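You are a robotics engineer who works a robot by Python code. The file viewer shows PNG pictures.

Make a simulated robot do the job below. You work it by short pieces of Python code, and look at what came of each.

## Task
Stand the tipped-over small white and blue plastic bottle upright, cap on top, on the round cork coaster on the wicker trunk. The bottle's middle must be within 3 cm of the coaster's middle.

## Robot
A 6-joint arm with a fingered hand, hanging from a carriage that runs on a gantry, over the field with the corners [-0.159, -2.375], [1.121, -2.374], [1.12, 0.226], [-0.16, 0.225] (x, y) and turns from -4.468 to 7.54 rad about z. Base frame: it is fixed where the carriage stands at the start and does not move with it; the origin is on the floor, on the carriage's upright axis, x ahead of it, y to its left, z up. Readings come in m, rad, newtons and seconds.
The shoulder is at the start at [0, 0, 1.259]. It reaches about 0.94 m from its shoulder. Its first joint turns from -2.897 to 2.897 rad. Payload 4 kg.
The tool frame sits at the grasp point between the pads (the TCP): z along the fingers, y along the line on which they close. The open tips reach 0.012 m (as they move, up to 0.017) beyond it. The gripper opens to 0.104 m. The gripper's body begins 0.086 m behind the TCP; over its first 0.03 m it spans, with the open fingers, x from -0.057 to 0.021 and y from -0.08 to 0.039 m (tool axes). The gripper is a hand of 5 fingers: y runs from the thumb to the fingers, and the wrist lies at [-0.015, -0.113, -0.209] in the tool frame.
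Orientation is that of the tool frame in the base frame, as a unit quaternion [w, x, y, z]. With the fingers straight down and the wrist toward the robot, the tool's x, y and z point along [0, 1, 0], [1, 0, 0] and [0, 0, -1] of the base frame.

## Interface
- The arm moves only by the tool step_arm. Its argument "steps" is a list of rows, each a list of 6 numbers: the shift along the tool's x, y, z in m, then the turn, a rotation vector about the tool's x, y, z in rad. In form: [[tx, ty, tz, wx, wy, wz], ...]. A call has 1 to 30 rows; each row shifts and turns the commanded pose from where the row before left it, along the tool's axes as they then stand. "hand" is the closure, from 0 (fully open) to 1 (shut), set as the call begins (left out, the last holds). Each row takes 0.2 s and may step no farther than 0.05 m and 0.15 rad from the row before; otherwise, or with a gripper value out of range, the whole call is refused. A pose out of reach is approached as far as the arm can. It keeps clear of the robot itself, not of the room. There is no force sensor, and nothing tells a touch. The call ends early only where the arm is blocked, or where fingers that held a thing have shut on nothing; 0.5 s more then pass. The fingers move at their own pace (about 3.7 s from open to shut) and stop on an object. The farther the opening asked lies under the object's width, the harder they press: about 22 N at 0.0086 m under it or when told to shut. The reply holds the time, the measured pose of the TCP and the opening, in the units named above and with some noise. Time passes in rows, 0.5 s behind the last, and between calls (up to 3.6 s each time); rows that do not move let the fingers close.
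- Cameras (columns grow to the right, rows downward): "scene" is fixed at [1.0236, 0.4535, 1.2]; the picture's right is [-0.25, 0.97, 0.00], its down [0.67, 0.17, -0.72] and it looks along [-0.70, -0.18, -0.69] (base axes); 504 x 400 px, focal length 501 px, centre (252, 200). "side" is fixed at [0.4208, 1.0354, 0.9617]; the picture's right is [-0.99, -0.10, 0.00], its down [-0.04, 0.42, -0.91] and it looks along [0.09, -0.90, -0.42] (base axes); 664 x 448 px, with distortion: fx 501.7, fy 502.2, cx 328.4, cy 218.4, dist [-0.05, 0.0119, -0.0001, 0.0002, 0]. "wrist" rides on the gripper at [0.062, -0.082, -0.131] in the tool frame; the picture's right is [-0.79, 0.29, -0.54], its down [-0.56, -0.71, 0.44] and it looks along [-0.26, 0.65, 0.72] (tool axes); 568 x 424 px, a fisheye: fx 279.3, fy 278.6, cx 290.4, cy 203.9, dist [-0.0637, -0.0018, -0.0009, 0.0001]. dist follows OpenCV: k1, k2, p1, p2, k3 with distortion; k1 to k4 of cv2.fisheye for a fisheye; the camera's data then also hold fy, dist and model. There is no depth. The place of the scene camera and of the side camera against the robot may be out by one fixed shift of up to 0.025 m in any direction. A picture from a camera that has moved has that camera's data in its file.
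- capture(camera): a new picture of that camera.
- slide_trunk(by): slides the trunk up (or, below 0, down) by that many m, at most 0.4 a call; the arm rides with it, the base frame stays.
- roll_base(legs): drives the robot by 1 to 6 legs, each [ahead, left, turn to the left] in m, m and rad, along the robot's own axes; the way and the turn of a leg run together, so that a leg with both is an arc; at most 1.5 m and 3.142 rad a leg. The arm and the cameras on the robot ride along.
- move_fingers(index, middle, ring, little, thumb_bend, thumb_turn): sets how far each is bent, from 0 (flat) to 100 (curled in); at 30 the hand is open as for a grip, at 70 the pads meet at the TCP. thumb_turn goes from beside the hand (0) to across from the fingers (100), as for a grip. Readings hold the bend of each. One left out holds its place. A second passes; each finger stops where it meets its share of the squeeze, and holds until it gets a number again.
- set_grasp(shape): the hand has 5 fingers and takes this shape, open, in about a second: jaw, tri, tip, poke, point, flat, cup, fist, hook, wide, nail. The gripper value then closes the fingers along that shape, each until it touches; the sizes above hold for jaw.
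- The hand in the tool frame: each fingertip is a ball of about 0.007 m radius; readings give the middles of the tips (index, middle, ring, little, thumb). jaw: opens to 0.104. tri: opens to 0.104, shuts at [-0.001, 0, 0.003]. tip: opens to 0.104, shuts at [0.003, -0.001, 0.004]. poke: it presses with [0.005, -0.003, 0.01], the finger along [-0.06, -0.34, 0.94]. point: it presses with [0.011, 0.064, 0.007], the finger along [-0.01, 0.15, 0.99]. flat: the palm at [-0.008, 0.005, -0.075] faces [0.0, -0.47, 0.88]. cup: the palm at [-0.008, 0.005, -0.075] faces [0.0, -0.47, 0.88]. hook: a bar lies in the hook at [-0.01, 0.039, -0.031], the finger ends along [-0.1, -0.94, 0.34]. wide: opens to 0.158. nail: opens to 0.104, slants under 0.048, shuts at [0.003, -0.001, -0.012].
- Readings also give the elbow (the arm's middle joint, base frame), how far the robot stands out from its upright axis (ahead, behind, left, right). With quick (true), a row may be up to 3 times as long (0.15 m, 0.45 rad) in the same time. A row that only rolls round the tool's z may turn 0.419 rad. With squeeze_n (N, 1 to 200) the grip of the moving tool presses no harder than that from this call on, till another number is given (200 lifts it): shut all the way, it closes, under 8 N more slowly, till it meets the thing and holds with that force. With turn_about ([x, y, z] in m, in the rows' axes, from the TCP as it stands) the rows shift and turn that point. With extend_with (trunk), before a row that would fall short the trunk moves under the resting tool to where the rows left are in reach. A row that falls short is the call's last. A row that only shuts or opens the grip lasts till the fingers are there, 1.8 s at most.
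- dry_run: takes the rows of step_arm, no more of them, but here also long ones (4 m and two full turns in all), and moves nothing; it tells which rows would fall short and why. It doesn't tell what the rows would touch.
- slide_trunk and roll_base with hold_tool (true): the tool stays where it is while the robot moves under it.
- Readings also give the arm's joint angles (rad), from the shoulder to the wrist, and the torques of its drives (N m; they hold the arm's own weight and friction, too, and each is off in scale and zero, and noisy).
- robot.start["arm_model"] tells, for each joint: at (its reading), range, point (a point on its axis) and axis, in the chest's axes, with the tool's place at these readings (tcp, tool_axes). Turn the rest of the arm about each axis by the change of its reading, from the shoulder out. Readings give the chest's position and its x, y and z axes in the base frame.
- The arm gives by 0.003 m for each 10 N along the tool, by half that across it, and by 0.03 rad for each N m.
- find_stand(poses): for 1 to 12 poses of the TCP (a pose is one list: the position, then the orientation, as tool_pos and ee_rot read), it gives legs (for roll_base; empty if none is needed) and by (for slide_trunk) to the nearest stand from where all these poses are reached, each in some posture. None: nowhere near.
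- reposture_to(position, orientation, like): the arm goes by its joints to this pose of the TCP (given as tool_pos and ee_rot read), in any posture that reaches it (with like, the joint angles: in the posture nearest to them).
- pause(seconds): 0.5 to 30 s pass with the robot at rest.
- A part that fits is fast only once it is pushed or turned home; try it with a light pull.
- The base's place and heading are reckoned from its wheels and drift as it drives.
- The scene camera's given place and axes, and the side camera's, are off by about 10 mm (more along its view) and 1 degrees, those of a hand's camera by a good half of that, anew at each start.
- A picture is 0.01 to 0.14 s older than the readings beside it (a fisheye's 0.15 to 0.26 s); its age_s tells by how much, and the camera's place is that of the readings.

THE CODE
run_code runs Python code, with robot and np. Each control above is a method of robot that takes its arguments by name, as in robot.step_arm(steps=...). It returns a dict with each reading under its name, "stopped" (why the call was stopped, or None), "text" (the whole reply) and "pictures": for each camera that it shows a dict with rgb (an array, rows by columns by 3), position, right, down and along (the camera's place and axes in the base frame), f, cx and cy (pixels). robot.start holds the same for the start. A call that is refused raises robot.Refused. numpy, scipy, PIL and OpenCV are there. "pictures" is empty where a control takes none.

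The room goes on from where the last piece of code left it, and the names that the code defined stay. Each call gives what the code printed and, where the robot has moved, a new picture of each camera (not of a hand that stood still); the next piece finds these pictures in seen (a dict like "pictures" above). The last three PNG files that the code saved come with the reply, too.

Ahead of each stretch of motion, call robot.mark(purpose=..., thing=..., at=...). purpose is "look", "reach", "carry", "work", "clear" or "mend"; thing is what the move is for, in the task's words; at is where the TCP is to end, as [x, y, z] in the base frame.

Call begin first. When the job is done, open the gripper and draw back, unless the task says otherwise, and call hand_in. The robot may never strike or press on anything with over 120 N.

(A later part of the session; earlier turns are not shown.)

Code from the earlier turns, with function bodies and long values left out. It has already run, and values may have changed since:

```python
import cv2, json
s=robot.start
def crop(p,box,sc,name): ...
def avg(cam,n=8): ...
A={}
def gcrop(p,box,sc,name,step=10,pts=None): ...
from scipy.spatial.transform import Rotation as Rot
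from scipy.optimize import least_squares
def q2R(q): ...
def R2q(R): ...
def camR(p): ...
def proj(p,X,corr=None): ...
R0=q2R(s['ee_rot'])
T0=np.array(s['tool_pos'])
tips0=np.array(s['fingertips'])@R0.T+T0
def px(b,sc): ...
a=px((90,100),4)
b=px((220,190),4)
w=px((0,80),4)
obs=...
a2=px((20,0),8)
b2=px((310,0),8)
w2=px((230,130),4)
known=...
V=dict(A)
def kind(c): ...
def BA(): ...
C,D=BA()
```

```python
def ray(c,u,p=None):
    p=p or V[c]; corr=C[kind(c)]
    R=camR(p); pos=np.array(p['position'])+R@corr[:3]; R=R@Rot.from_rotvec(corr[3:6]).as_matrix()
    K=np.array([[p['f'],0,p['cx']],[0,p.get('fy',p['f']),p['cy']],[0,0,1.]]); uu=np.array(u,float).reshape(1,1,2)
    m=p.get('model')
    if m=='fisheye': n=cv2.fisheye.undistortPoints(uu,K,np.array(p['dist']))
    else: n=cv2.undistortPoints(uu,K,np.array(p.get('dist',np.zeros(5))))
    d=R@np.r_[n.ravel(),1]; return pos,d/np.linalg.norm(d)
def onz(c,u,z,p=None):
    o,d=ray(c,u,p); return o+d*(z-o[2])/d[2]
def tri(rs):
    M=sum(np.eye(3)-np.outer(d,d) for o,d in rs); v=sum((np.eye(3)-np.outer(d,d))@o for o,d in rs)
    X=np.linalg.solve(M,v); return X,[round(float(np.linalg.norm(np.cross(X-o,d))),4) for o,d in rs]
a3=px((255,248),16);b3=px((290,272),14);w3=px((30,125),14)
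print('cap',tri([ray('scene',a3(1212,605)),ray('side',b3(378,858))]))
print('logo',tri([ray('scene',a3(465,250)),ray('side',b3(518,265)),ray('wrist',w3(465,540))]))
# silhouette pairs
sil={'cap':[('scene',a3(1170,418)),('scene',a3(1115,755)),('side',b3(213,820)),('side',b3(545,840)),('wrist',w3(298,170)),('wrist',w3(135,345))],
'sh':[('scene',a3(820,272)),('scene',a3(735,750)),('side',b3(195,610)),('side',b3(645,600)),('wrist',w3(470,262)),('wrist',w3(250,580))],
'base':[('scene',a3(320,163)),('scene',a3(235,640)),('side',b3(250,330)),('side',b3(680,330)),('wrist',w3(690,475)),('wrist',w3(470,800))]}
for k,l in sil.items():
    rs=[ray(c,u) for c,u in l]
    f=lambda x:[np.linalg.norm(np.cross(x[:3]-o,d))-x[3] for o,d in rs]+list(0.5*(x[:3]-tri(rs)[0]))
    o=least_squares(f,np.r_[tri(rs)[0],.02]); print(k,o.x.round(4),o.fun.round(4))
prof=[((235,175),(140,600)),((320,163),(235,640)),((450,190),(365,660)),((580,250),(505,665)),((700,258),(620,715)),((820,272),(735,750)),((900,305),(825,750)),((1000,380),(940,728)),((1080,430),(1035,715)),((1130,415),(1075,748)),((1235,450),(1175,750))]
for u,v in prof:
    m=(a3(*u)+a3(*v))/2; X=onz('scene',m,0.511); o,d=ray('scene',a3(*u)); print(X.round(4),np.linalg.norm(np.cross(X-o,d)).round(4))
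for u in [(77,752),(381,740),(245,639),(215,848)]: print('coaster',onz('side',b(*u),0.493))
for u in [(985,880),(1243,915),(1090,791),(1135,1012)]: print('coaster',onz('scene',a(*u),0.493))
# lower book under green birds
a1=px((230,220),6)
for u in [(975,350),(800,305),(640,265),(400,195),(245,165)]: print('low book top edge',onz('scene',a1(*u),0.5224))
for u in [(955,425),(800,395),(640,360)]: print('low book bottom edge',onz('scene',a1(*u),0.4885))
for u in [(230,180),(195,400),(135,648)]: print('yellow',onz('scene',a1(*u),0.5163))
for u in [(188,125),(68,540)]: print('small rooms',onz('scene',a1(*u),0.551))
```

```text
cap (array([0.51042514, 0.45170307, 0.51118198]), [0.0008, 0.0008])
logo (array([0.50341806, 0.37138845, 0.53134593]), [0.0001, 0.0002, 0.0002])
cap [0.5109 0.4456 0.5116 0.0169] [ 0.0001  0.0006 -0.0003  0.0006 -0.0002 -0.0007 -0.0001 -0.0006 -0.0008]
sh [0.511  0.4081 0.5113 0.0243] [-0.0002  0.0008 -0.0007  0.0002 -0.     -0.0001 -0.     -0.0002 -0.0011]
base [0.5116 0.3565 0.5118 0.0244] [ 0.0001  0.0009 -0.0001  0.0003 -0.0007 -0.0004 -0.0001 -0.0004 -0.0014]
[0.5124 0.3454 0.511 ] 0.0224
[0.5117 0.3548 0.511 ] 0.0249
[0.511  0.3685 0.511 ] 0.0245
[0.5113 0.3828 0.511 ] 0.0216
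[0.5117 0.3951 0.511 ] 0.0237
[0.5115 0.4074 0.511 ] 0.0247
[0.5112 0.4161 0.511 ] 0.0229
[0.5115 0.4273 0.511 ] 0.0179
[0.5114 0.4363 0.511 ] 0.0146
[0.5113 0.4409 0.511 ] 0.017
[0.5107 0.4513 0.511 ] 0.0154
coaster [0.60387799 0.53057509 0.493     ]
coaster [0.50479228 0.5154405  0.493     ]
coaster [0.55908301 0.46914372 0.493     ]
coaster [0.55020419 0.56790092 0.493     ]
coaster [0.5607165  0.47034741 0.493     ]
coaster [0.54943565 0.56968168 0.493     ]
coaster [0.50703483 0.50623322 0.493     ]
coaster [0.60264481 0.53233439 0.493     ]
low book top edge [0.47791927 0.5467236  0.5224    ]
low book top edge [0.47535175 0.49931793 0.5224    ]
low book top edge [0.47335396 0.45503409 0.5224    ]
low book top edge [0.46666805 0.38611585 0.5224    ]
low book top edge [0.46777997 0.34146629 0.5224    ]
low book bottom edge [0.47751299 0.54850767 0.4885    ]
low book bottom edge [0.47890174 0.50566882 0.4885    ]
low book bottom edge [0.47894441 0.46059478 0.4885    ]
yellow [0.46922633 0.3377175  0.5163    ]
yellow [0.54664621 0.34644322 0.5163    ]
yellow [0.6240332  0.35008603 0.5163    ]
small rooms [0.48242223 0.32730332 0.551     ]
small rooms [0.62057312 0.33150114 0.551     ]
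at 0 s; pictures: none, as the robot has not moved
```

```python
am=s['arm_model']; q0=np.array(am['at']); AX=np.array(am['axis']); PT=np.array(am['point']); RG=np.array(am['range'])
def FK(q,chest=np.array(s['chest position']),Rc=np.eye(3)):
    R=np.eye(3);t=np.zeros(3);pts=[];axs=[]
    for i in range(7):
        pts.append(R@PT[i]+t);axs.append(R@AX[i])
        if i==2: continue
        Ri=Rot.from_rotvec(AX[i]/np.linalg.norm(AX[i])*(q[i]-q0[i])).as_matrix()
        t=R@(PT[i]-Ri@PT[i])+t;R=R@Ri
    return Rc@(R@np.array(am['tcp'])+t)+chest,Rc@R@np.array(am['tool_axes']).T,np.array(pts)@Rc.T+chest,np.array(axs)@Rc.T
p,R,pts,axs=FK(q0);print(p,pts)
print(FK(np.zeros(7)))
gcrop(A['side'],(320,0,664,130),4,'a.png',pts=proj(A['side'],np.r_[pts,[A['wrist']['position']]],C['side']))
print(proj(A['side'],pts,C['side']))
gcrop(A['scene'],(0,0,504,400),2.5,'b.png')
gcrop(A['wrist'],(0,0,568,424),2.2,'c.png')
def ony(c,u,y,p=None):
    o,d=ray(c,u,p); return o+d*(y-o[1])/d[1]
for n,u,y in [('thumb ip',(680,648),.072),('thumb mp',(640,500),.072),('thumb base',(585,290),.072),('flange lo',(790,208),.06),('flange lo2',(868,155),.06),('flange hi',(618,45),.06),('cam',(905,120),.134),('cam',(990,30),.134),('cam',(845,70),.134),('knuckle',(325,370),.083)]:
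    print(n,((ony('side',b2(*u),y)-T0)@R0).round(4))
```

```text
[0.4577 0.0716 0.7807] [[ 0.0004 -0.001   1.3614]
 [ 0.0004 -0.001   1.2586]
 [ 0.0111  0.0031  1.1464]
 [ 0.0708  0.0259  0.8885]
 [ 0.2895  0.1095  0.9726]
 [ 0.3443  0.0565  0.99  ]
 [ 0.3864  0.0565  0.9341]]
(array([-0.03492021,  0.01405504,  0.32321653]), array([[ 0.00007062,  0.79869275, -0.60173921],
       [ 1.00000008, -0.00001858,  0.00009296],
       [ 0.00006313, -0.6017392 , -0.79869283]]), array([[ 0.0004    , -0.001     ,  1.3614    ],
       [ 0.0004    , -0.001     ,  1.2586    ],
       [ 0.00044217, -0.00099009,  1.14581641],
       [ 0.03791327, -0.00100792,  0.8827722 ],
       [ 0.00040407, -0.00099065,  0.63683619],
       [ 0.00034736, -0.00098011,  0.55863903],
       [ 0.00037497, -0.0009894 ,  0.4886589 ]]), array([[ 0.        ,  0.        , -1.        ],
       [-0.00006415, -0.9999959 ,  0.        ],
       [ 0.        ,  0.        ,  0.        ],
       [-0.00006415, -0.9999959 ,  0.        ],
       [-1.00004569,  0.00006756, -0.00008661],
       [-0.00004436, -0.99998563,  0.00003122],
       [ 0.00008425, -0.00001658, -1.00002177]]))
[[ 680.91771304 -302.93332365]
 [ 663.25930014 -217.04085663]
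 [ 641.22125396 -134.16695936]
 [ 580.9141525    29.68138535]
 [ 471.20958378  -22.22030797]
 [ 434.91378428  -32.74478432]
 [ 408.53137623    2.04363746]]
thumb ip [-0.0004 -0.0525 -0.0187]
thumb mp [-0.0004 -0.0419 -0.0517]
thumb base [-0.0003 -0.0277 -0.0972]
flange lo [-0.0124 -0.0728 -0.114 ]
flange lo2 [-0.0124 -0.0894 -0.1253]
flange hi [-0.0123 -0.0331 -0.148 ]
cam [ 0.0616 -0.0916 -0.1362]
cam [ 0.0615 -0.1076 -0.1534]
cam [ 0.0616 -0.0789 -0.1457]
knuckle [ 0.0107  0.0297 -0.0807]
at 0 s; pictures: a.png, b.png, c.png
```

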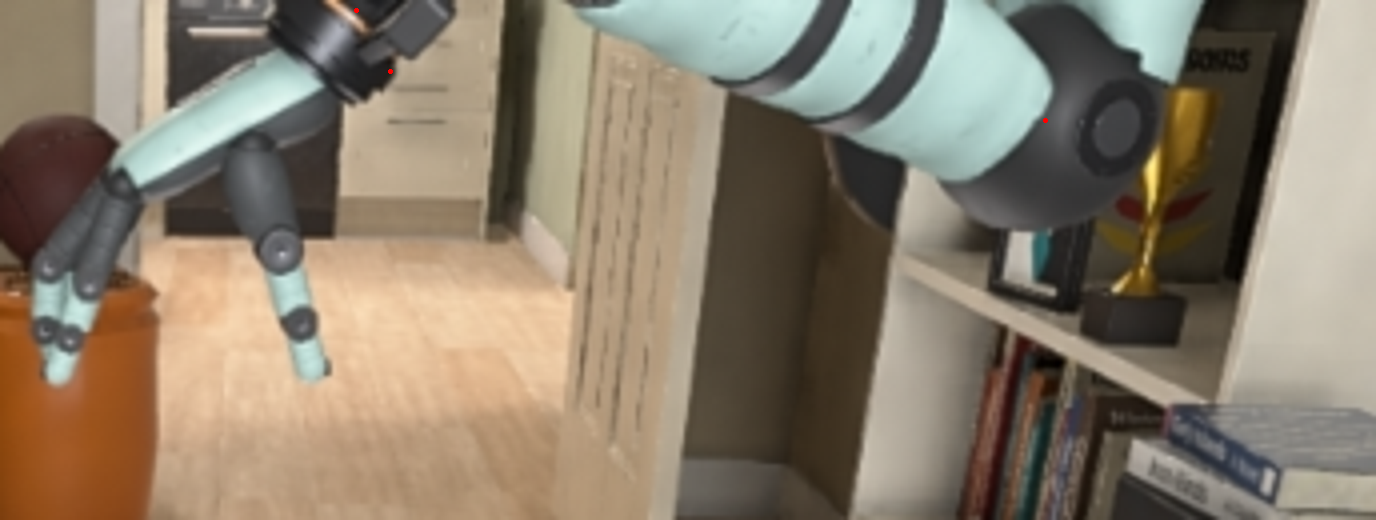

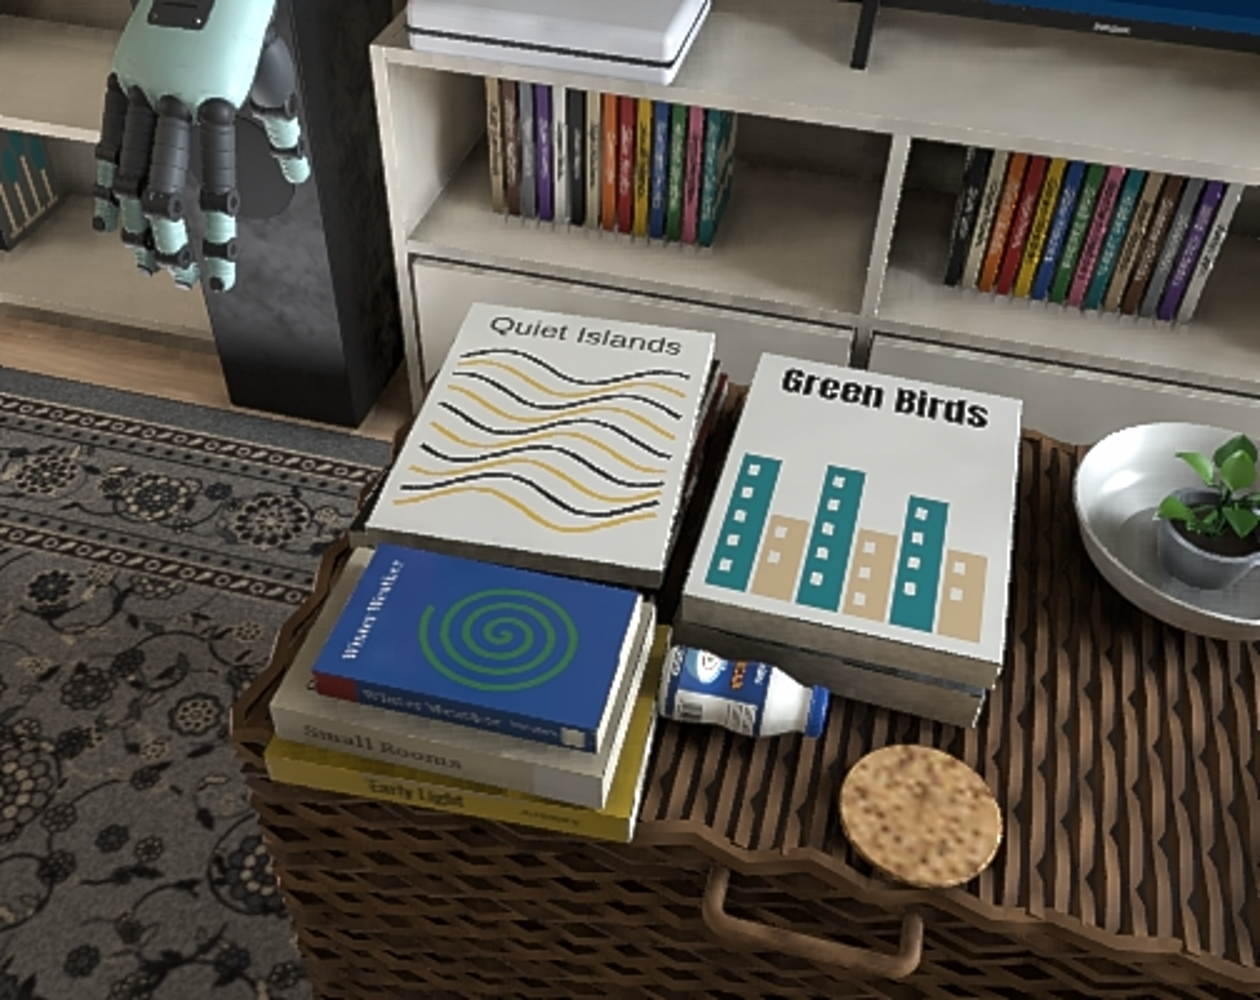

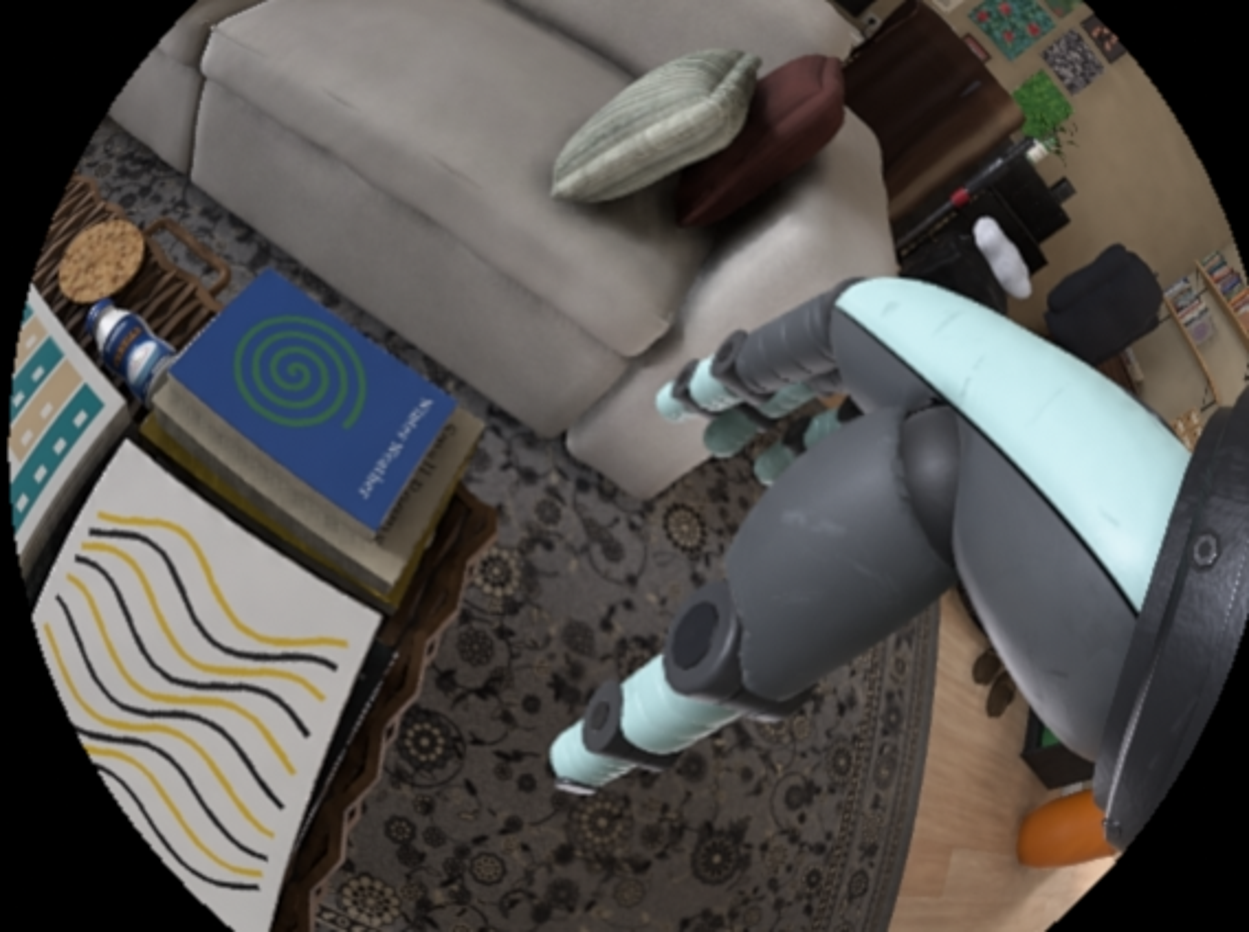

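```python
from scipy.spatial.transform import Slerp
IDX=[0,1,3,4,5,6]
AXn=[a_/np.linalg.norm(a_) if np.linalg.norm(a_)>0 else a_ for a_ in AX]
KK=[np.array([[0,-a_[2],a_[1]],[a_[2],0,-a_[0]],[-a_[1],a_[0],0]]) for a_ in AXn]; KK2=[k@k for k in KK]
TA=Rot.from_matrix(np.array(am['tool_axes']).T).as_matrix(); TC=np.array(am['tcp'])
def FK(q,chest):
    R=np.eye(3);t=np.zeros(3);pts=[];axs=[]
    for i in range(7):
        pts.append(R@PT[i]+t);axs.append(R@AXn[i])
        if i==2: continue
        d=q[i]-q0[i];Ri=np.eye(3)+np.sin(d)*KK[i]+(1-np.cos(d))*KK2[i]
        t=R@(PT[i]-Ri@PT[i])+t;R=R@Ri
    return R@TC+t+chest,R@TA,np.array(pts)+chest,np.array(axs)
def IK(p,R,q,chest,it=30):
    q=np.array(q,float)
    for k in range(it):
        pp,RR,pts,axs=FK(q,chest)
        e=np.r_[p-pp,0.3*cv2.Rodrigues(R@RR.T)[0].ravel()]
        J=np.r_[np.cross(axs[IDX],pp-pts[IDX]).T,0.3*axs[IDX].T]
        if np.linalg.norm(e)<1e-4: break
        dq=J.T@np.linalg.solve(J@J.T+1e-4*np.eye(6),e); dq*=min(1,0.3/np.abs(dq).max())
        q[IDX]+=dq; q=np.clip(q,RG[:,0],RG[:,1])
    return q,np.linalg.norm(e),np.linalg.svd(J)[1][-1]
Rd=np.array([[0,1,0],[1,0,0],[0,0,-1.]]).T
def rx(d): return Rot.from_euler('x',d,degrees=True).as_matrix()
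def ry(d): return Rot.from_euler('y',d,degrees=True).as_matrix()
def rz(d): return Rot.from_euler('z',d,degrees=True).as_matrix()
def Rgrasp(al,be): return ry(be)@rx(-al)@Rd
def Rplace(al,yaw): return rz(yaw)@rx(90-al)@Rd
print(Rgrasp(35,10).T,Rplace(35,0).T)
boxes={'green':([.19,.344,.487],[.4705,.557,.549]),'greenlow':([.2,.34,.487],[.472,.45,.5225]),'greenlow2':([.2,.45,.487],[.478,.55,.5225]),
'quiet':([.17,.09,.487],[.466,.326,.547]),'yellow':([.468,.11,.487],[.635,.347,.5165]),'small':([.482,.11,.487],[.63,.332,.551]),'blue':([.497,.144,.487],[.612,.323,.575]),'trunk':([.15,.05,0],[.63,1.0,.488])}
def bdist(X,b_):
    lo,hi=np.array(b_[0]),np.array(b_[1]); d=np.maximum(lo-X,X-hi)
    return np.linalg.norm(np.maximum(d,0),axis=-1)+np.minimum(d.max(-1),0)
hand={'cam':([.066,-.093,-.143],.024),'flange':([-.015,-.062,-.14],.036),'w7':([-.015,-.085,-.172],.04),'wrist':([-.015,-.113,-.209],.048),
'palmlo':([-.045,0,-.09],.015),'palmlo2':([-.04,-.04,-.115],.018),'knlo':([-.048,.025,-.075],.012),'little':([-.05,0,-.035],.01),'thenar':([0,-.03,-.085],.017)}
def clear(p,R,q=None,chest=None):
    out=[]
    for n,(c,r) in hand.items():
        X=p+R@np.array(c)
        out+= [(float(bdist(X,b_)-r),n,bn) for bn,b_ in boxes.items()]
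    if q is not None:
        pts=FK(q,chest)[2]
        for n,X,r in[('j5',pts[4],.05),('fore',(pts[3]+pts[4])/2,.055),('elbow',pts[3],.07)]:
            out+= [(float(bdist(X,b_)-r),n,bn) for bn,b_ in boxes.items()]
    out.sort(); return [(round(x[0],3),)+x[1:] for x in out[:3]]
for al in(30,35,40,45):
    for be in(0,10,15): print('grasp',al,be,clear(np.array([.511,.39,.511]),Rgrasp(al,be)))
    for yaw in(-20,0,20,40): print('place',al,yaw,clear(np.array([.555,.52,.493+.045]),Rplace(al,yaw)))
```

```text
[[-0.0996005   0.81915204 -0.56486252]
 [ 0.98480775  0.         -0.17364818]
 [-0.14224426 -0.57357644 -0.80670728]] [[ 0.          0.57357644  0.81915204]
 [ 1.          0.          0.        ]
 [ 0.          0.81915204 -0.57357644]]
grasp 30 0 [(0.02, 'thenar', 'green'), (0.026, 'little', 'small'), (0.029, 'cam', 'green')]
grasp 30 10 [(0.025, 'little', 'small'), (0.029, 'thenar', 'green'), (0.031, 'little', 'blue')]
grasp 30 15 [(0.025, 'little', 'small'), (0.031, 'little', 'blue'), (0.034, 'thenar', 'green')]
place 30 -20 [(-0.005, 'palmlo2', 'green'), (0.01, 'flange', 'green'), (0.014, 'little', 'trunk')]
place 30 0 [(0.014, 'little', 'trunk'), (0.015, 'flange', 'green'), (0.021, 'w7', 'blue')]
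place 30 20 [(0.002, 'w7', 'blue'), (0.007, 'wrist', 'blue'), (0.014, 'little', 'trunk')]
place 30 40 [(0.002, 'w7', 'blue'), (0.007, 'wrist', 'blue'), (0.014, 'little', 'trunk')]
grasp 35 0 [(0.016, 'thenar', 'green'), (0.017, 'cam', 'green'), (0.031, 'little', 'small')]
grasp 35 10 [(0.026, 'thenar', 'green'), (0.031, 'little', 'small'), (0.032, 'cam', 'green')]
grasp 35 15 [(0.03, 'little', 'small'), (0.03, 'thenar', 'green'), (0.036, 'little', 'blue')]
place 35 -20 [(0.005, 'palmlo2', 'green'), (0.019, 'little', 'trunk'), (0.021, 'flange', 'green')]
place 35 0 [(0.019, 'little', 'trunk'), (0.025, 'flange', 'green'), (0.032, 'palmlo2', 'green')]
place 35 20 [(0.016, 'w7', 'blue'), (0.019, 'little', 'trunk'), (0.023, 'wrist', 'blue')]
place 35 40 [(0.017, 'w7', 'blue'), (0.019, 'little', 'trunk'), (0.023, 'wrist', 'blue')]
grasp 40 0 [(0.005, 'cam', 'green'), (0.012, 'thenar', 'green'), (0.032, 'cam', 'greenlow2')]
grasp 40 10 [(0.02, 'cam', 'green'), (0.021, 'thenar', 'green'), (0.036, 'little', 'small')]
grasp 40 15 [(0.026, 'thenar', 'green'), (0.027, 'cam', 'green'), (0.035, 'little', 'small')]
place 40 -20 [(0.015, 'palmlo2', 'green'), (0.024, 'little', 'trunk'), (0.031, 'flange', 'green')]
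place 40 0 [(0.024, 'little', 'trunk'), (0.035, 'flange', 'green'), (0.037, 'palmlo2', 'green')]
place 40 20 [(0.024, 'little', 'trunk'), (0.031, 'w7', 'blue'), (0.038, 'wrist', 'blue')]
place 40 40 [(0.024, 'little', 'trunk'), (0.031, 'w7', 'blue'), (0.038, 'wrist', 'blue')]
grasp 45 0 [(-0.008, 'cam', 'green'), (0.007, 'thenar', 'green'), (0.019, 'cam', 'greenlow2')]
grasp 45 10 [(0.008, 'cam', 'green'), (0.017, 'thenar', 'green'), (0.034, 'cam', 'greenlow2')]
grasp 45 15 [(0.015, 'cam', 'green'), (0.022, 'thenar', 'green'), (0.041, 'little', 'small')]
place 45 -20 [(0.025, 'palmlo2', 'green'), (0.029, 'little', 'trunk'), (0.041, 'palmlo', 'green')]
place 45 0 [(0.029, 'little', 'trunk'), (0.043, 'palmlo2', 'green'), (0.045, 'flange', 'green')]
place 45 20 [(0.029, 'little', 'trunk'), (0.046, 'w7', 'blue'), (0.053, 'wrist', 'blue')]
place 45 40 [(0.029, 'little', 'trunk'), (0.045, 'w7', 'blue'), (0.052, 'wrist', 'blue')]
at 0 s; pictures: none, as the robot has not moved
```

```python
import itertools,time
al,be=37,12
Rg=Rgrasp(al,be); pg=np.array([.511,.388,.511]); pp_=np.array([.555,.52,.493+.045])
def lerp(p0,R0_,p1,R1,n):
    rv=cv2.Rodrigues(R1@R0_.T)[0].ravel()
    return [(p0+(p1-p0)*t,cv2.Rodrigues(rv*t)[0]@R0_) for t in np.linspace(0,1,n+1)[1:]]
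def evalpath(path,chest,q):
    m=9;sv=9;Q=[]
    for p,R in path:
        q,e,s_=IK(p,R,q,chest)
        if e>1e-3: return None
        m=min(m,np.minimum(q-RG[:,0],RG[:,1]-q)[IDX].min());sv=min(sv,s_);Q.append(q)
    return m,sv,np.array(Q)
res=[];t=time.time()
for bx,by,dz,yaw in itertools.product([0,.1,.2,.3,.4],[0,.1,.21],[0,-.1,-.19],[-15,0,15]):
    ch=np.array([bx,by,1.2586+dz]); st=T0+[bx,by,dz if dz>-.11 else -.1]
    Rp=Rplace(al,yaw)
    path=lerp(st,R0,pg+[0,0,.1],Rg,4)+[(pg,Rg)]+[(pg+[0,0,.1],Rg)]+lerp(pg+[0,0,.1],Rg,pp_+[0,0,.06],Rp,5)+[(pp_,Rp)]
    o=evalpath(path,ch,q0)
    if o: res.append((o[0],o[1],bx,by,dz,yaw,o[2][4],o[2][-1]))
print(time.time()-t,len(res))
res.sort(key=lambda r:-r[0])
for r in res[:50]: print(round(r[0],2),round(r[1],3),r[2:6],r[6].round(2),r[7].round(2))
```

```text
1.2239305973052979 0
at 0 s; pictures: none, as the robot has not moved
```

```python
rng=np.random.default_rng(0)
def allIK(p,R,ch,n=25):
    S=[]
    for i in range(n):
        q,e,sv=IK(p,R,rng.uniform(RG[:,0],RG[:,1]),ch,60)
        if e<1e-3 and not any(np.abs(q-x).max()<.05 for x in S): S.append(q)
    return S
for ch in [(0.2,.21,1.15),(0.1,.21,1.07),(0.3,.1,1.15),(0.5,.21,1.15),(0.7,.21,1.15),(0.2,0,1.07)]:
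    ch=np.array(ch);print(ch)
    for n,(p,R) in dict(g=(pg,Rg),p=(pp_,Rplace(al,0))).items():
        for q in allIK(p,R,ch): print('  ',n,q.round(2))
```

```text
[0.2  0.21 1.15]
   p [-0.4  -0.16  0.    1.46 -0.37 -0.25  1.03]
[0.1  0.21 1.07]
   p [-0.26  0.04  0.    1.51 -0.55 -0.48  1.13]
[0.3  0.1  1.15]
   p [-1.12 -0.15  0.    1.45  0.28 -0.25  1.23]
   p [ 1.86 -1.08  0.    1.35 -0.99 -1.08 -0.83]
[0.5  0.21 1.15]
   p [ 0.66 -0.92  0.    1.61 -1.12 -0.24  0.23]
[0.7  0.21 1.15]
   p [ 0.26 -1.1   0.    1.34 -0.94  0.3   0.04]
[0.2  0.   1.07]
   p [-0.99  0.17  0.    1.35  0.17 -0.45  1.15]
at 0 s; pictures: none, as the robot has not moved
```

```python
t=time.time()
def marg(q): return np.minimum(q-RG[:,0],RG[:,1]-q)[[1,3,4,5,6]].min()
for flip in (0,1):
  for al_,be_ in [(37,12),(37,0),(30,12),(30,0),(20,10)]:
    R=Rgrasp(al_,be_)@(rz(180) if flip else np.eye(3)); out=[]
    for bx,by,cz in itertools.product([-.1,0,.1,.2,.3,.4,.5,.6,.7,.8,.9,1.0,1.1],[.05,.215],[1.06,1.16,1.26]):
        ch=np.array([bx,by,cz])
        if np.linalg.norm(pg+R@np.array([-.015,-.113,-.209])-ch)>.71: continue
        for q in allIK(pg,R,ch,4): out.append((round(marg(q),2),bx,by,cz,q.round(2)))
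    out.sort(key=lambda r:-r[0]); print('flip',flip,al_,be_,len(out),round(time.time()-t))
    for o in out[:7]: print('   ',*o)
```

```text
flip 0 37 12 12 2
    0.37 0.2 0.215 1.26 [-1.06  0.41  0.    0.41  1.04 -0.75  0.01]
    0.32 0.7 0.215 1.26 [-2.44  0.34  0.    0.6   0.68 -1.69  1.45]
    0.28 0.7 0.215 1.26 [-2.22  0.3   0.    0.69 -0.51 -1.73  2.46]
    0.19 0.1 0.215 1.16 [-0.88  0.46  0.    0.74  1.28 -0.81 -0.54]
    0.19 0.3 0.215 1.26 [-1.36  0.23  0.    0.68  1.28 -0.97  0.  ]
    0.18 0.3 0.215 1.26 [ 1.87 -0.97  0.    1.01 -0.65  0.3  -2.24]
    0.16 0.4 0.215 1.26 [ 1.57 -0.99  0.    1.14 -0.51  0.38 -1.91]
flip 0 37 0 5 5
    0.25 0.4 0.215 1.26 [ 1.4  -0.9   0.    0.99 -0.64  0.55 -1.78]
    0.17 0.3 0.215 1.26 [-1.49  0.28  0.    0.46  1.3  -0.85  0.28]
    0.16 0.1 0.215 1.16 [-0.95  0.38  0.    0.79  1.3  -0.65 -0.39]
    0.08 0.5 0.05 1.16 [ 1.22 -1.07  0.    0.68 -0.87  1.02 -2.05]
    0.02 0.8 0.215 1.16 [-2.63  0.78  0.    0.06  0.73 -1.76  1.63]
flip 0 30 12 11 8
    0.42 0.2 0.215 1.26 [-1.03  0.26  0.    0.74  1.04 -0.82 -0.05]
    0.35 0.7 0.215 1.26 [-2.52  0.3   0.    0.68  0.98 -1.65  1.3 ]
    0.34 0 0.215 1.16 [-0.66  0.69  0.    0.38  0.89 -0.71 -0.28]
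    0.28 0.2 0.05 1.16 [-1.21  0.7   0.    0.31  1.17 -0.92 -0.01]
    0.22 0.1 0.215 1.16 [-0.84  0.37  0.    0.95  1.25 -0.89 -0.55]
    0.2 0.3 0.215 1.26 [-1.34  0.11  0.    0.92  1.26 -0.99  0.  ]
    0.18 0.8 0.215 1.26 [-2.46  0.59  0.    0.21 -0.26 -1.44  2.48]
flip 0 30 0 10 10
    0.49 0 0.215 1.16 [-0.72  0.55  0.    0.57  0.98 -0.57 -0.24]
    0.35 0.2 0.215 1.26 [-1.14  0.25  0.    0.65  1.12 -0.66  0.13]
    0.25 0.2 0.215 1.26 [ 2.04 -0.9   0.    0.85 -0.81  0.12 -2.29]
    0.2 0.4 0.215 1.26 [ 1.4  -0.95  0.    1.15 -0.59  0.36 -1.63]
    0.19 0.6 0.215 1.26 [-2.45  0.37  0.    0.37  1.28 -1.49  1.03]
    0.17 0.6 0.215 1.26 [ 0.85 -0.98  0.    0.98 -0.27  0.78 -1.15]
    0.16 0 0.215 1.06 [-0.75  0.48  0.    1.07  1.31 -0.76 -0.73]
flip 0 20 10 29 13
    0.65 0.1 0.215 1.26 [-0.73  0.34  0.    0.69  0.73 -0.69  0.02]
    0.64 0 0.215 1.16 [-0.61  0.49  0.    0.8   0.83 -0.85 -0.3 ]
    0.57 -0.1 0.215 1.06 [-0.51  0.79  0.    0.6   0.83 -0.89 -0.42]
    0.53 0.2 0.215 1.26 [-0.97  0.1   0.    1.02  0.93 -0.84  0.03]
    0.43 0.4 0.05 1.26 [-1.66  0.41  0.    0.51  1.04 -1.04  0.62]
    0.4 0.8 0.215 1.26 [-2.63  0.38  0.    0.66  0.26 -1.61  2.22]
    0.37 0.1 0.05 1.16 [-0.99  0.7   0.    0.41  0.92 -0.83  0.06]
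flip 1 37 12 5 15
    0.19 0.9 0.215 1.16 [-2.05  0.5   0.    0.35 -1.28 -0.45 -0.07]
    0.14 0.8 0.215 1.16 [ 1.33 -1.01  0.    1.01  1.02  0.3   2.14]
    0.11 0.7 0.215 1.16 [ 1.62 -1.05  0.    1.17  0.9   0.47  1.85]
    0.08 0.4 0.215 1.16 [ 2.35 -1.07  0.    0.91  0.47  1.16  1.29]
    0.06 0.5 0.215 1.16 [ 2.15 -1.1   0.    1.13  0.57  0.9   1.42]
flip 1 37 0 5 17
    0.43 0.7 0.215 1.26 [ 1.52 -0.72  0.    0.53  0.86  0.6   2.2 ]
    0.35 0.5 0.215 1.26 [ 2.07 -0.81  0.    0.64  0.53  0.93  1.6 ]
    0.35 0.6 0.215 1.26 [ 1.81 -0.8   0.    0.71  0.68  0.72  1.85]
    0.12 1.0 0.215 1.06 [-2.29  0.56  0.    0.79 -1.35 -0.66  0.62]
    0.07 0.9 0.215 1.16 [ 0.99 -1.08  0.    0.87  0.9   0.2   2.57]
flip 1 30 12 2 19
    0.17 1.0 0.215 1.06 [-2.27  0.4   0.    1.04 -1.29 -0.55  0.48]
    0.1 0.9 0.215 1.16 [ 1.05 -1.05  0.    0.96  0.99  0.03  2.29]
flip 1 30 0 10 21
    0.34 1.0 0.215 1.16 [-2.35  0.62  0.    0.38 -0.96 -0.53  0.1 ]
    0.3 0.8 0.215 1.26 [-1.91  0.38  0.    0.34 -1.04 -0.62 -0.36]
    0.28 0.7 0.215 1.26 [ 1.49 -0.87  0.    0.89  0.74  0.35  1.96]
    0.25 0.5 0.215 1.26 [-0.93  0.34  0.    0.36 -1.21 -1.31 -0.93]
    0.23 0.7 0.215 1.26 [-1.58  0.24  0.    0.54 -1.23 -0.88 -0.42]
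    0.16 0.9 0.05 1.06 [-1.97  0.85  0.    0.26 -1.3  -0.74  0.12]
    0.15 0.6 0.215 1.26 [-1.22  0.25  0.    0.5  -1.32 -1.11 -0.61]
flip 1 20 10 13 23
    0.54 1.1 0.215 1.06 [-2.49  0.54  0.    0.9  -0.93 -0.61  0.31]
    0.34 0.4 0.215 1.26 [ 2.46 -0.81  0.    0.56  0.52  1.05  1.12]
    0.29 0.9 0.215 1.16 [-2.12  0.15  0.    1.13 -1.17 -0.6   0.11]
    0.28 1.0 0.215 1.06 [-2.33  0.3   0.    1.28 -1.19 -0.69  0.47]
    0.24 0.8 0.05 1.16 [-1.73  0.62  0.    0.29 -1.23 -0.64 -0.39]
    0.2 0.5 0.215 1.26 [-0.78  0.35  0.    0.27 -1.26 -1.24 -1.17]
    0.2 0.9 0.215 1.26 [ 0.98 -0.65  0.    0.24  0.86  0.09  2.48]
at 0 s; pictures: none, as the robot has not moved
```

```python
res=[];t=time.time()
for al_,be_ in [(35,10),(33,10)]:
  Rg=Rgrasp(al_,be_)
  for bx,dz,yaw in itertools.product([0,.04,.08,.12,.16,.2,.24],[0,-.02,-.04,-.06,-.08,-.1,-.12,-.14],[5]):
    ch=np.array([bx,.215,1.2586+dz]); st=T0+[bx,.215,dz]
    Rp=Rplace(al_,yaw); pre=pg-0.09*Rg[:,2]; lift=pg+[0.015,.035,.06]
    path=lerp(st,R0,pre,Rg,5)+[(pg,Rg)]+[(lift,rx(10)@Rg)]+lerp(lift,rx(10)@Rg,pp_+[0,0,.04],Rp,5)+[(pp_,Rp),(pp_-0.09*Rp[:,2]+[0,0,.04],Rp)]
    o=evalpath(path,ch,q0)
    if o: res.append((o[0],o[1],al_,bx,dz,yaw,o[2][5],o[2][-2]))
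res.sort(key=lambda r:-r[0])
for r in res[:40]: print(round(r[0],2),round(r[1],3),r[2:6],r[6].round(2),r[7].round(2))
```

```text
0.08 0.0 (35, 0.16, 0, 5) [-0.97  0.49  0.    0.27  0.95 -0.63  0.07] [-0.23  0.36  0.    0.25 -0.63  0.3   0.6 ]
0.07 0.02 (35, 0.04, -0.08, 5) [-0.76  0.66  0.    0.31  0.97 -0.64 -0.23] [-0.16  0.5   0.    0.4  -0.65  0.04  0.73]
0.06 0.024 (33, 0.08, -0.06, 5) [-0.81  0.49  0.    0.57  1.03 -0.72 -0.27] [-0.16  0.41  0.    0.45 -0.67  0.1   0.73]
0.05 0.037 (35, 0.08, -0.06, 5) [-0.83  0.53  0.    0.47  1.03 -0.69 -0.24] [-0.18  0.36  0.    0.58 -0.64  0.02  0.76]
0.04 0.035 (33, 0.12, -0.04, 5) [-0.89  0.41  0.    0.63  1.06 -0.74 -0.22] [-0.19  0.3   0.    0.56 -0.66  0.11  0.74]
0.04 0.012 (33, 0, -0.12, 5) [-0.7   0.67  0.    0.47  1.01 -0.72 -0.4 ] [-0.13  0.6   0.    0.34 -0.7   0.02  0.76]
0.03 0.024 (35, 0, -0.12, 5) [-0.71  0.72  0.    0.34  1.   -0.67 -0.35] [-0.14  0.54  0.    0.5  -0.67 -0.07  0.81]
0.03 0.043 (35, 0.12, -0.04, 5) [-0.9   0.45  0.    0.53  1.07 -0.72 -0.2 ] [-0.2   0.26  0.    0.66 -0.62  0.05  0.76]
0.03 0.038 (33, 0.16, -0.02, 5) [-0.97  0.35  0.    0.64  1.08 -0.76 -0.14] [-0.21  0.22  0.    0.59 -0.64  0.16  0.72]
0.02 0.042 (33, 0.04, -0.1, 5) [-0.76  0.55  0.    0.62  1.08 -0.75 -0.42] [-0.15  0.42  0.    0.6  -0.69 -0.04  0.82]
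0.02 0.043 (35, 0.04, -0.1, 5) [-0.77  0.58  0.    0.53  1.08 -0.72 -0.4 ] [-0.16  0.39  0.    0.68 -0.66 -0.09  0.84]
0.02 0.043 (35, 0.16, -0.02, 5) [-0.98  0.39  0.    0.55  1.08 -0.74 -0.12] [-0.23  0.18  0.    0.69 -0.6   0.1   0.75]
0.01 0.035 (33, 0.2, 0, 5) [-1.06  0.3   0.    0.63  1.08 -0.78 -0.03] [-0.25  0.16  0.    0.58 -0.62  0.23  0.7 ]
0.0 0.043 (35, 0.2, 0, 5) [-1.07  0.35  0.    0.53  1.08 -0.76 -0.01] [-0.27  0.12  0.    0.68 -0.57  0.17  0.74]
0.0 0.042 (33, 0.08, -0.08, 5) [-0.82  0.45  0.    0.71  1.12 -0.77 -0.39] [-0.16  0.3   0.    0.72 -0.67 -0.03  0.83]
at 0 s; pictures: none, as the robot has not moved
```

```python
al,be=35,10
Rg=Rgrasp(al,be);Rp=Rplace(al,5)
for bx,dz in[(.19,0),(.17,0),(.1,-.05)]:
    ch=np.array([bx,.218,1.2586+dz]);print(ch)
    q=np.array([-1.07,.35,0,.53,1.08,-.76,0])
    for n,(p,R) in dict(g=(pg,Rg),up5=(pg+[0,0,.05],Rg),back5=(pg-.05*Rg[:,2],Rg),back9=(pg-.09*Rg[:,2],Rg),pre=(pg+[0,.03,.065],Rg),pre2=(pg+[0,.03,.11],Rgrasp(25,8)),lift=(pg+[0.015,.035,.06],rx(15)@Rg),mid=(pg+[.03,.07,.08],rx(45)@Rg),pl=(pp_,Rp)).items():
        q,e,sv=IK(p,R,q,ch);print('  ',n,q.round(2),round(e,4),round(sv,3))
```

```text
[0.19   0.218  1.2586]
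   g [-1.04  0.36  0.    0.51  1.06 -0.74 -0.01] 0.0 0.042
   up5 [-1.06  0.27  0.    0.86  1.31 -0.85 -0.34] 0.0 0.075
   back5 [-1.08  0.38  0.    0.64  1.21 -0.82 -0.19] 0.0 0.056
   back9 [-1.1   0.42  0.    0.7   1.33 -0.86 -0.32] 0.0 0.061
   pre [-1.1   0.34  0.    0.8   1.36 -0.87 -0.36] 0.0 0.07
   pre2 [-1.08  0.2   0.    1.26  1.47 -0.93 -0.58] 0.0196 0.101
   lift [-0.99  0.15  0.    1.18  1.12 -0.93 -0.25] 0.0 0.107
   mid [-0.62 -0.08  0.    1.54  0.18 -0.91  0.39] 0.0 0.083
   pl [-0.25  0.16  0.    0.62 -0.59  0.18  0.71] 0.0 0.041
[0.17   0.218  1.2586]
   g [-0.99  0.43  0.    0.4   1.   -0.68  0.02] 0.0 0.03
   up5 [-1.01  0.3   0.    0.81  1.26 -0.82 -0.33] 0.0 0.071
   back5 [-1.03  0.42  0.    0.57  1.15 -0.79 -0.17] 0.0 0.049
   back9 [-1.05  0.46  0.    0.64  1.27 -0.83 -0.3 ] 0.0001 0.055
   pre [-1.06  0.37  0.    0.75  1.3  -0.84 -0.34] 0.0 0.065
   pre2 [-1.03  0.22  0.    1.22  1.46 -0.92 -0.56] 0.0 0.101
   lift [-0.94  0.19  0.    1.13  1.07 -0.92 -0.25] 0.0 0.107
   mid [-0.58 -0.04  0.    1.49  0.15 -0.91  0.39] 0.0 0.086
   pl [-0.23  0.25  0.    0.46 -0.62  0.22  0.66] 0.0001 0.024
[0.1    0.218  1.2086]
   g [-0.86  0.48  0.    0.53  1.06 -0.71 -0.24] 0.0001 0.043
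   up5 [-0.87  0.41  0.    0.85  1.29 -0.81 -0.55] 0.0 0.074
   back5 [-0.9   0.51  0.    0.62  1.19 -0.78 -0.38] 0.0 0.053
   back9 [-0.92  0.56  0.    0.64  1.28 -0.81 -0.48] 0.0 0.055
   pre [-0.92  0.48  0.    0.78  1.33 -0.82 -0.54] 0.0 0.067
   pre2 [-0.88  0.36  0.    1.21  1.47 -0.93 -0.77] 0.0042 0.1
   lift [-0.8   0.31  0.    1.13  1.1  -0.95 -0.45] 0.0 0.104
   mid [-0.47  0.11  0.    1.48  0.07 -1.04  0.35] 0.0001 0.074
   pl [-0.18  0.3   0.    0.63 -0.64  0.03  0.76] 0.0 0.044
at 0 s; pictures: none, as the robot has not moved
```

```python
robot.mark(purpose="reach",thing="small white and blue plastic bottle",at=[0.511,0.388,0.511])
r=robot.roll_base(legs=[[0.192,0.214,0]]);print(r['text'])
r=robot.set_grasp(shape='tri');print(r['text'])
```

```text
time: 2.2
tool_pos: [0.6499, 0.2939, 0.7813]
ee_rot: [0.0, 0.704, 0.711, 0.001]
grip_width: 0.1037
shape: jaw
bend: [30.0, 30.0, 30.0, 30.0, 30.0, 98.0]
fingertips: [[0.0111, 0.0577, 0.0025], [-0.0107, 0.0593, 0.004], [-0.0313, 0.0588, 0.0], [-0.0549, 0.0551, -0.018], [-0.001, -0.0593, 0.0024]]
joint angles: [-0.365, 0.101, 0.0, 1.965, 1.084, -1.326, -0.775]
joint torques: [0.02, 12.61, 0.57, 6.85, -0.64, 0.7, 0.04]
elbow: [0.2612, 0.2431, 0.8922]
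trunk travel left (down, up): [-0.21, 0.388]
robot x, y, heading: [0.1896, 0.2167, 0.015]
stands out: [0.533, 0.094, 0.17, 0.094]
chest position: [0.1928, 0.2158, 1.2598]
chest axes: [[0.9999, 0.0112, 0.0001], [-0.0112, 0.9999, 0.0001], [-0.0001, -0.0001, 1.0]]
time: 3.1
tool_pos: [0.6501, 0.2942, 0.7812]
ee_rot: [0.0, 0.704, 0.711, 0.001]
grip_width: 0.104
shape: tri
bend: [30.0, 30.0, 93.0, 92.0, 30.0, 98.0]
fingertips: [[0.0111, 0.0577, 0.0025], [-0.0107, 0.0593, 0.004], [-0.0256, -0.0073, -0.0519], [-0.0409, -0.0101, -0.0559], [-0.001, -0.0593, 0.0024]]
joint angles: [-0.365, 0.101, 0.0, 1.965, 1.084, -1.325, -0.775]
joint torques: [-0.05, 12.57, 0.46, 6.87, -0.64, 0.74, 0.05]
elbow: [0.2612, 0.2431, 0.8922]
trunk travel left (down, up): [-0.21, 0.388]
robot x, y, heading: [0.1899, 0.2172, 0.015]
stands out: [0.533, 0.094, 0.17, 0.094]
chest position: [0.1931, 0.2162, 1.2598]
chest axes: [[0.9999, 0.0112, 0.0], [-0.0112, 0.9999, 0.0], [0.0, 0.0, 1.0]]
at 3 s; pictures: scene, wrist, side
```

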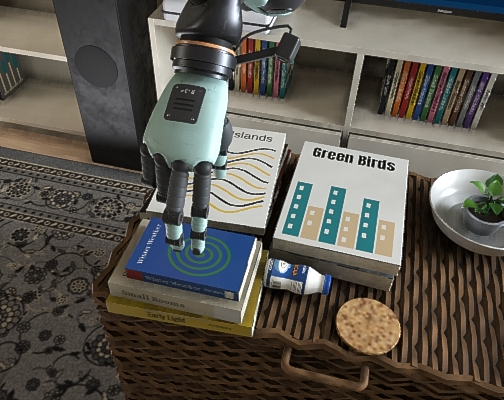

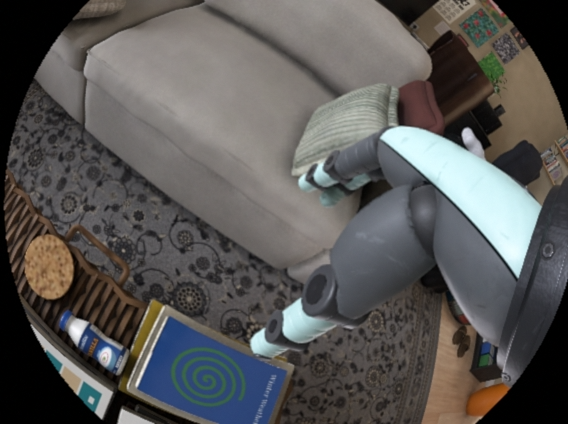

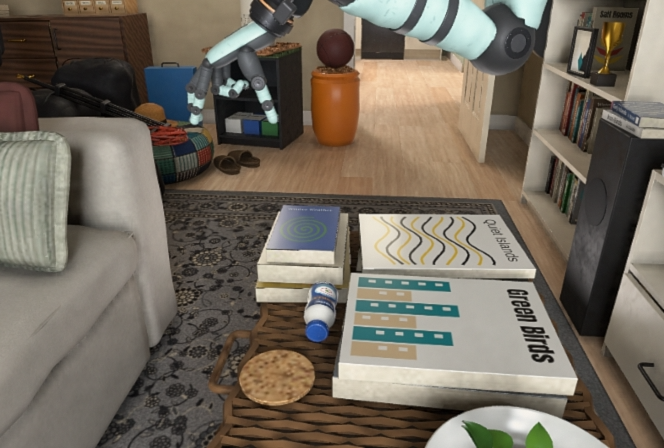

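```python
B={}
for c in ['scene','side','wrist']: B[c],_=avg(c,5)
def tipsW(r): return np.array(r['fingertips'])@q2R(r['ee_rot']).T+np.array(r['tool_pos'])
r1=r;tips1=tipsW(r)
gcrop(B['scene'],(130,130,250,270),8,'a.png',pts=proj(B['scene'],tips1,C['scene']))
gcrop(B['side'],(170,20,310,140),8,'b.png',pts=proj(B['side'],tips1,C['side']))
D['logo']=np.array([0.50341806, 0.37138845, 0.53134593])
gcrop(B['wrist'],(0,220,300,424),5,'c.png',pts=proj(B['wrist'],np.array(list(D.values())),C['wrist']))
```

```text
at 3 s; pictures: a.png, b.png, c.png
```

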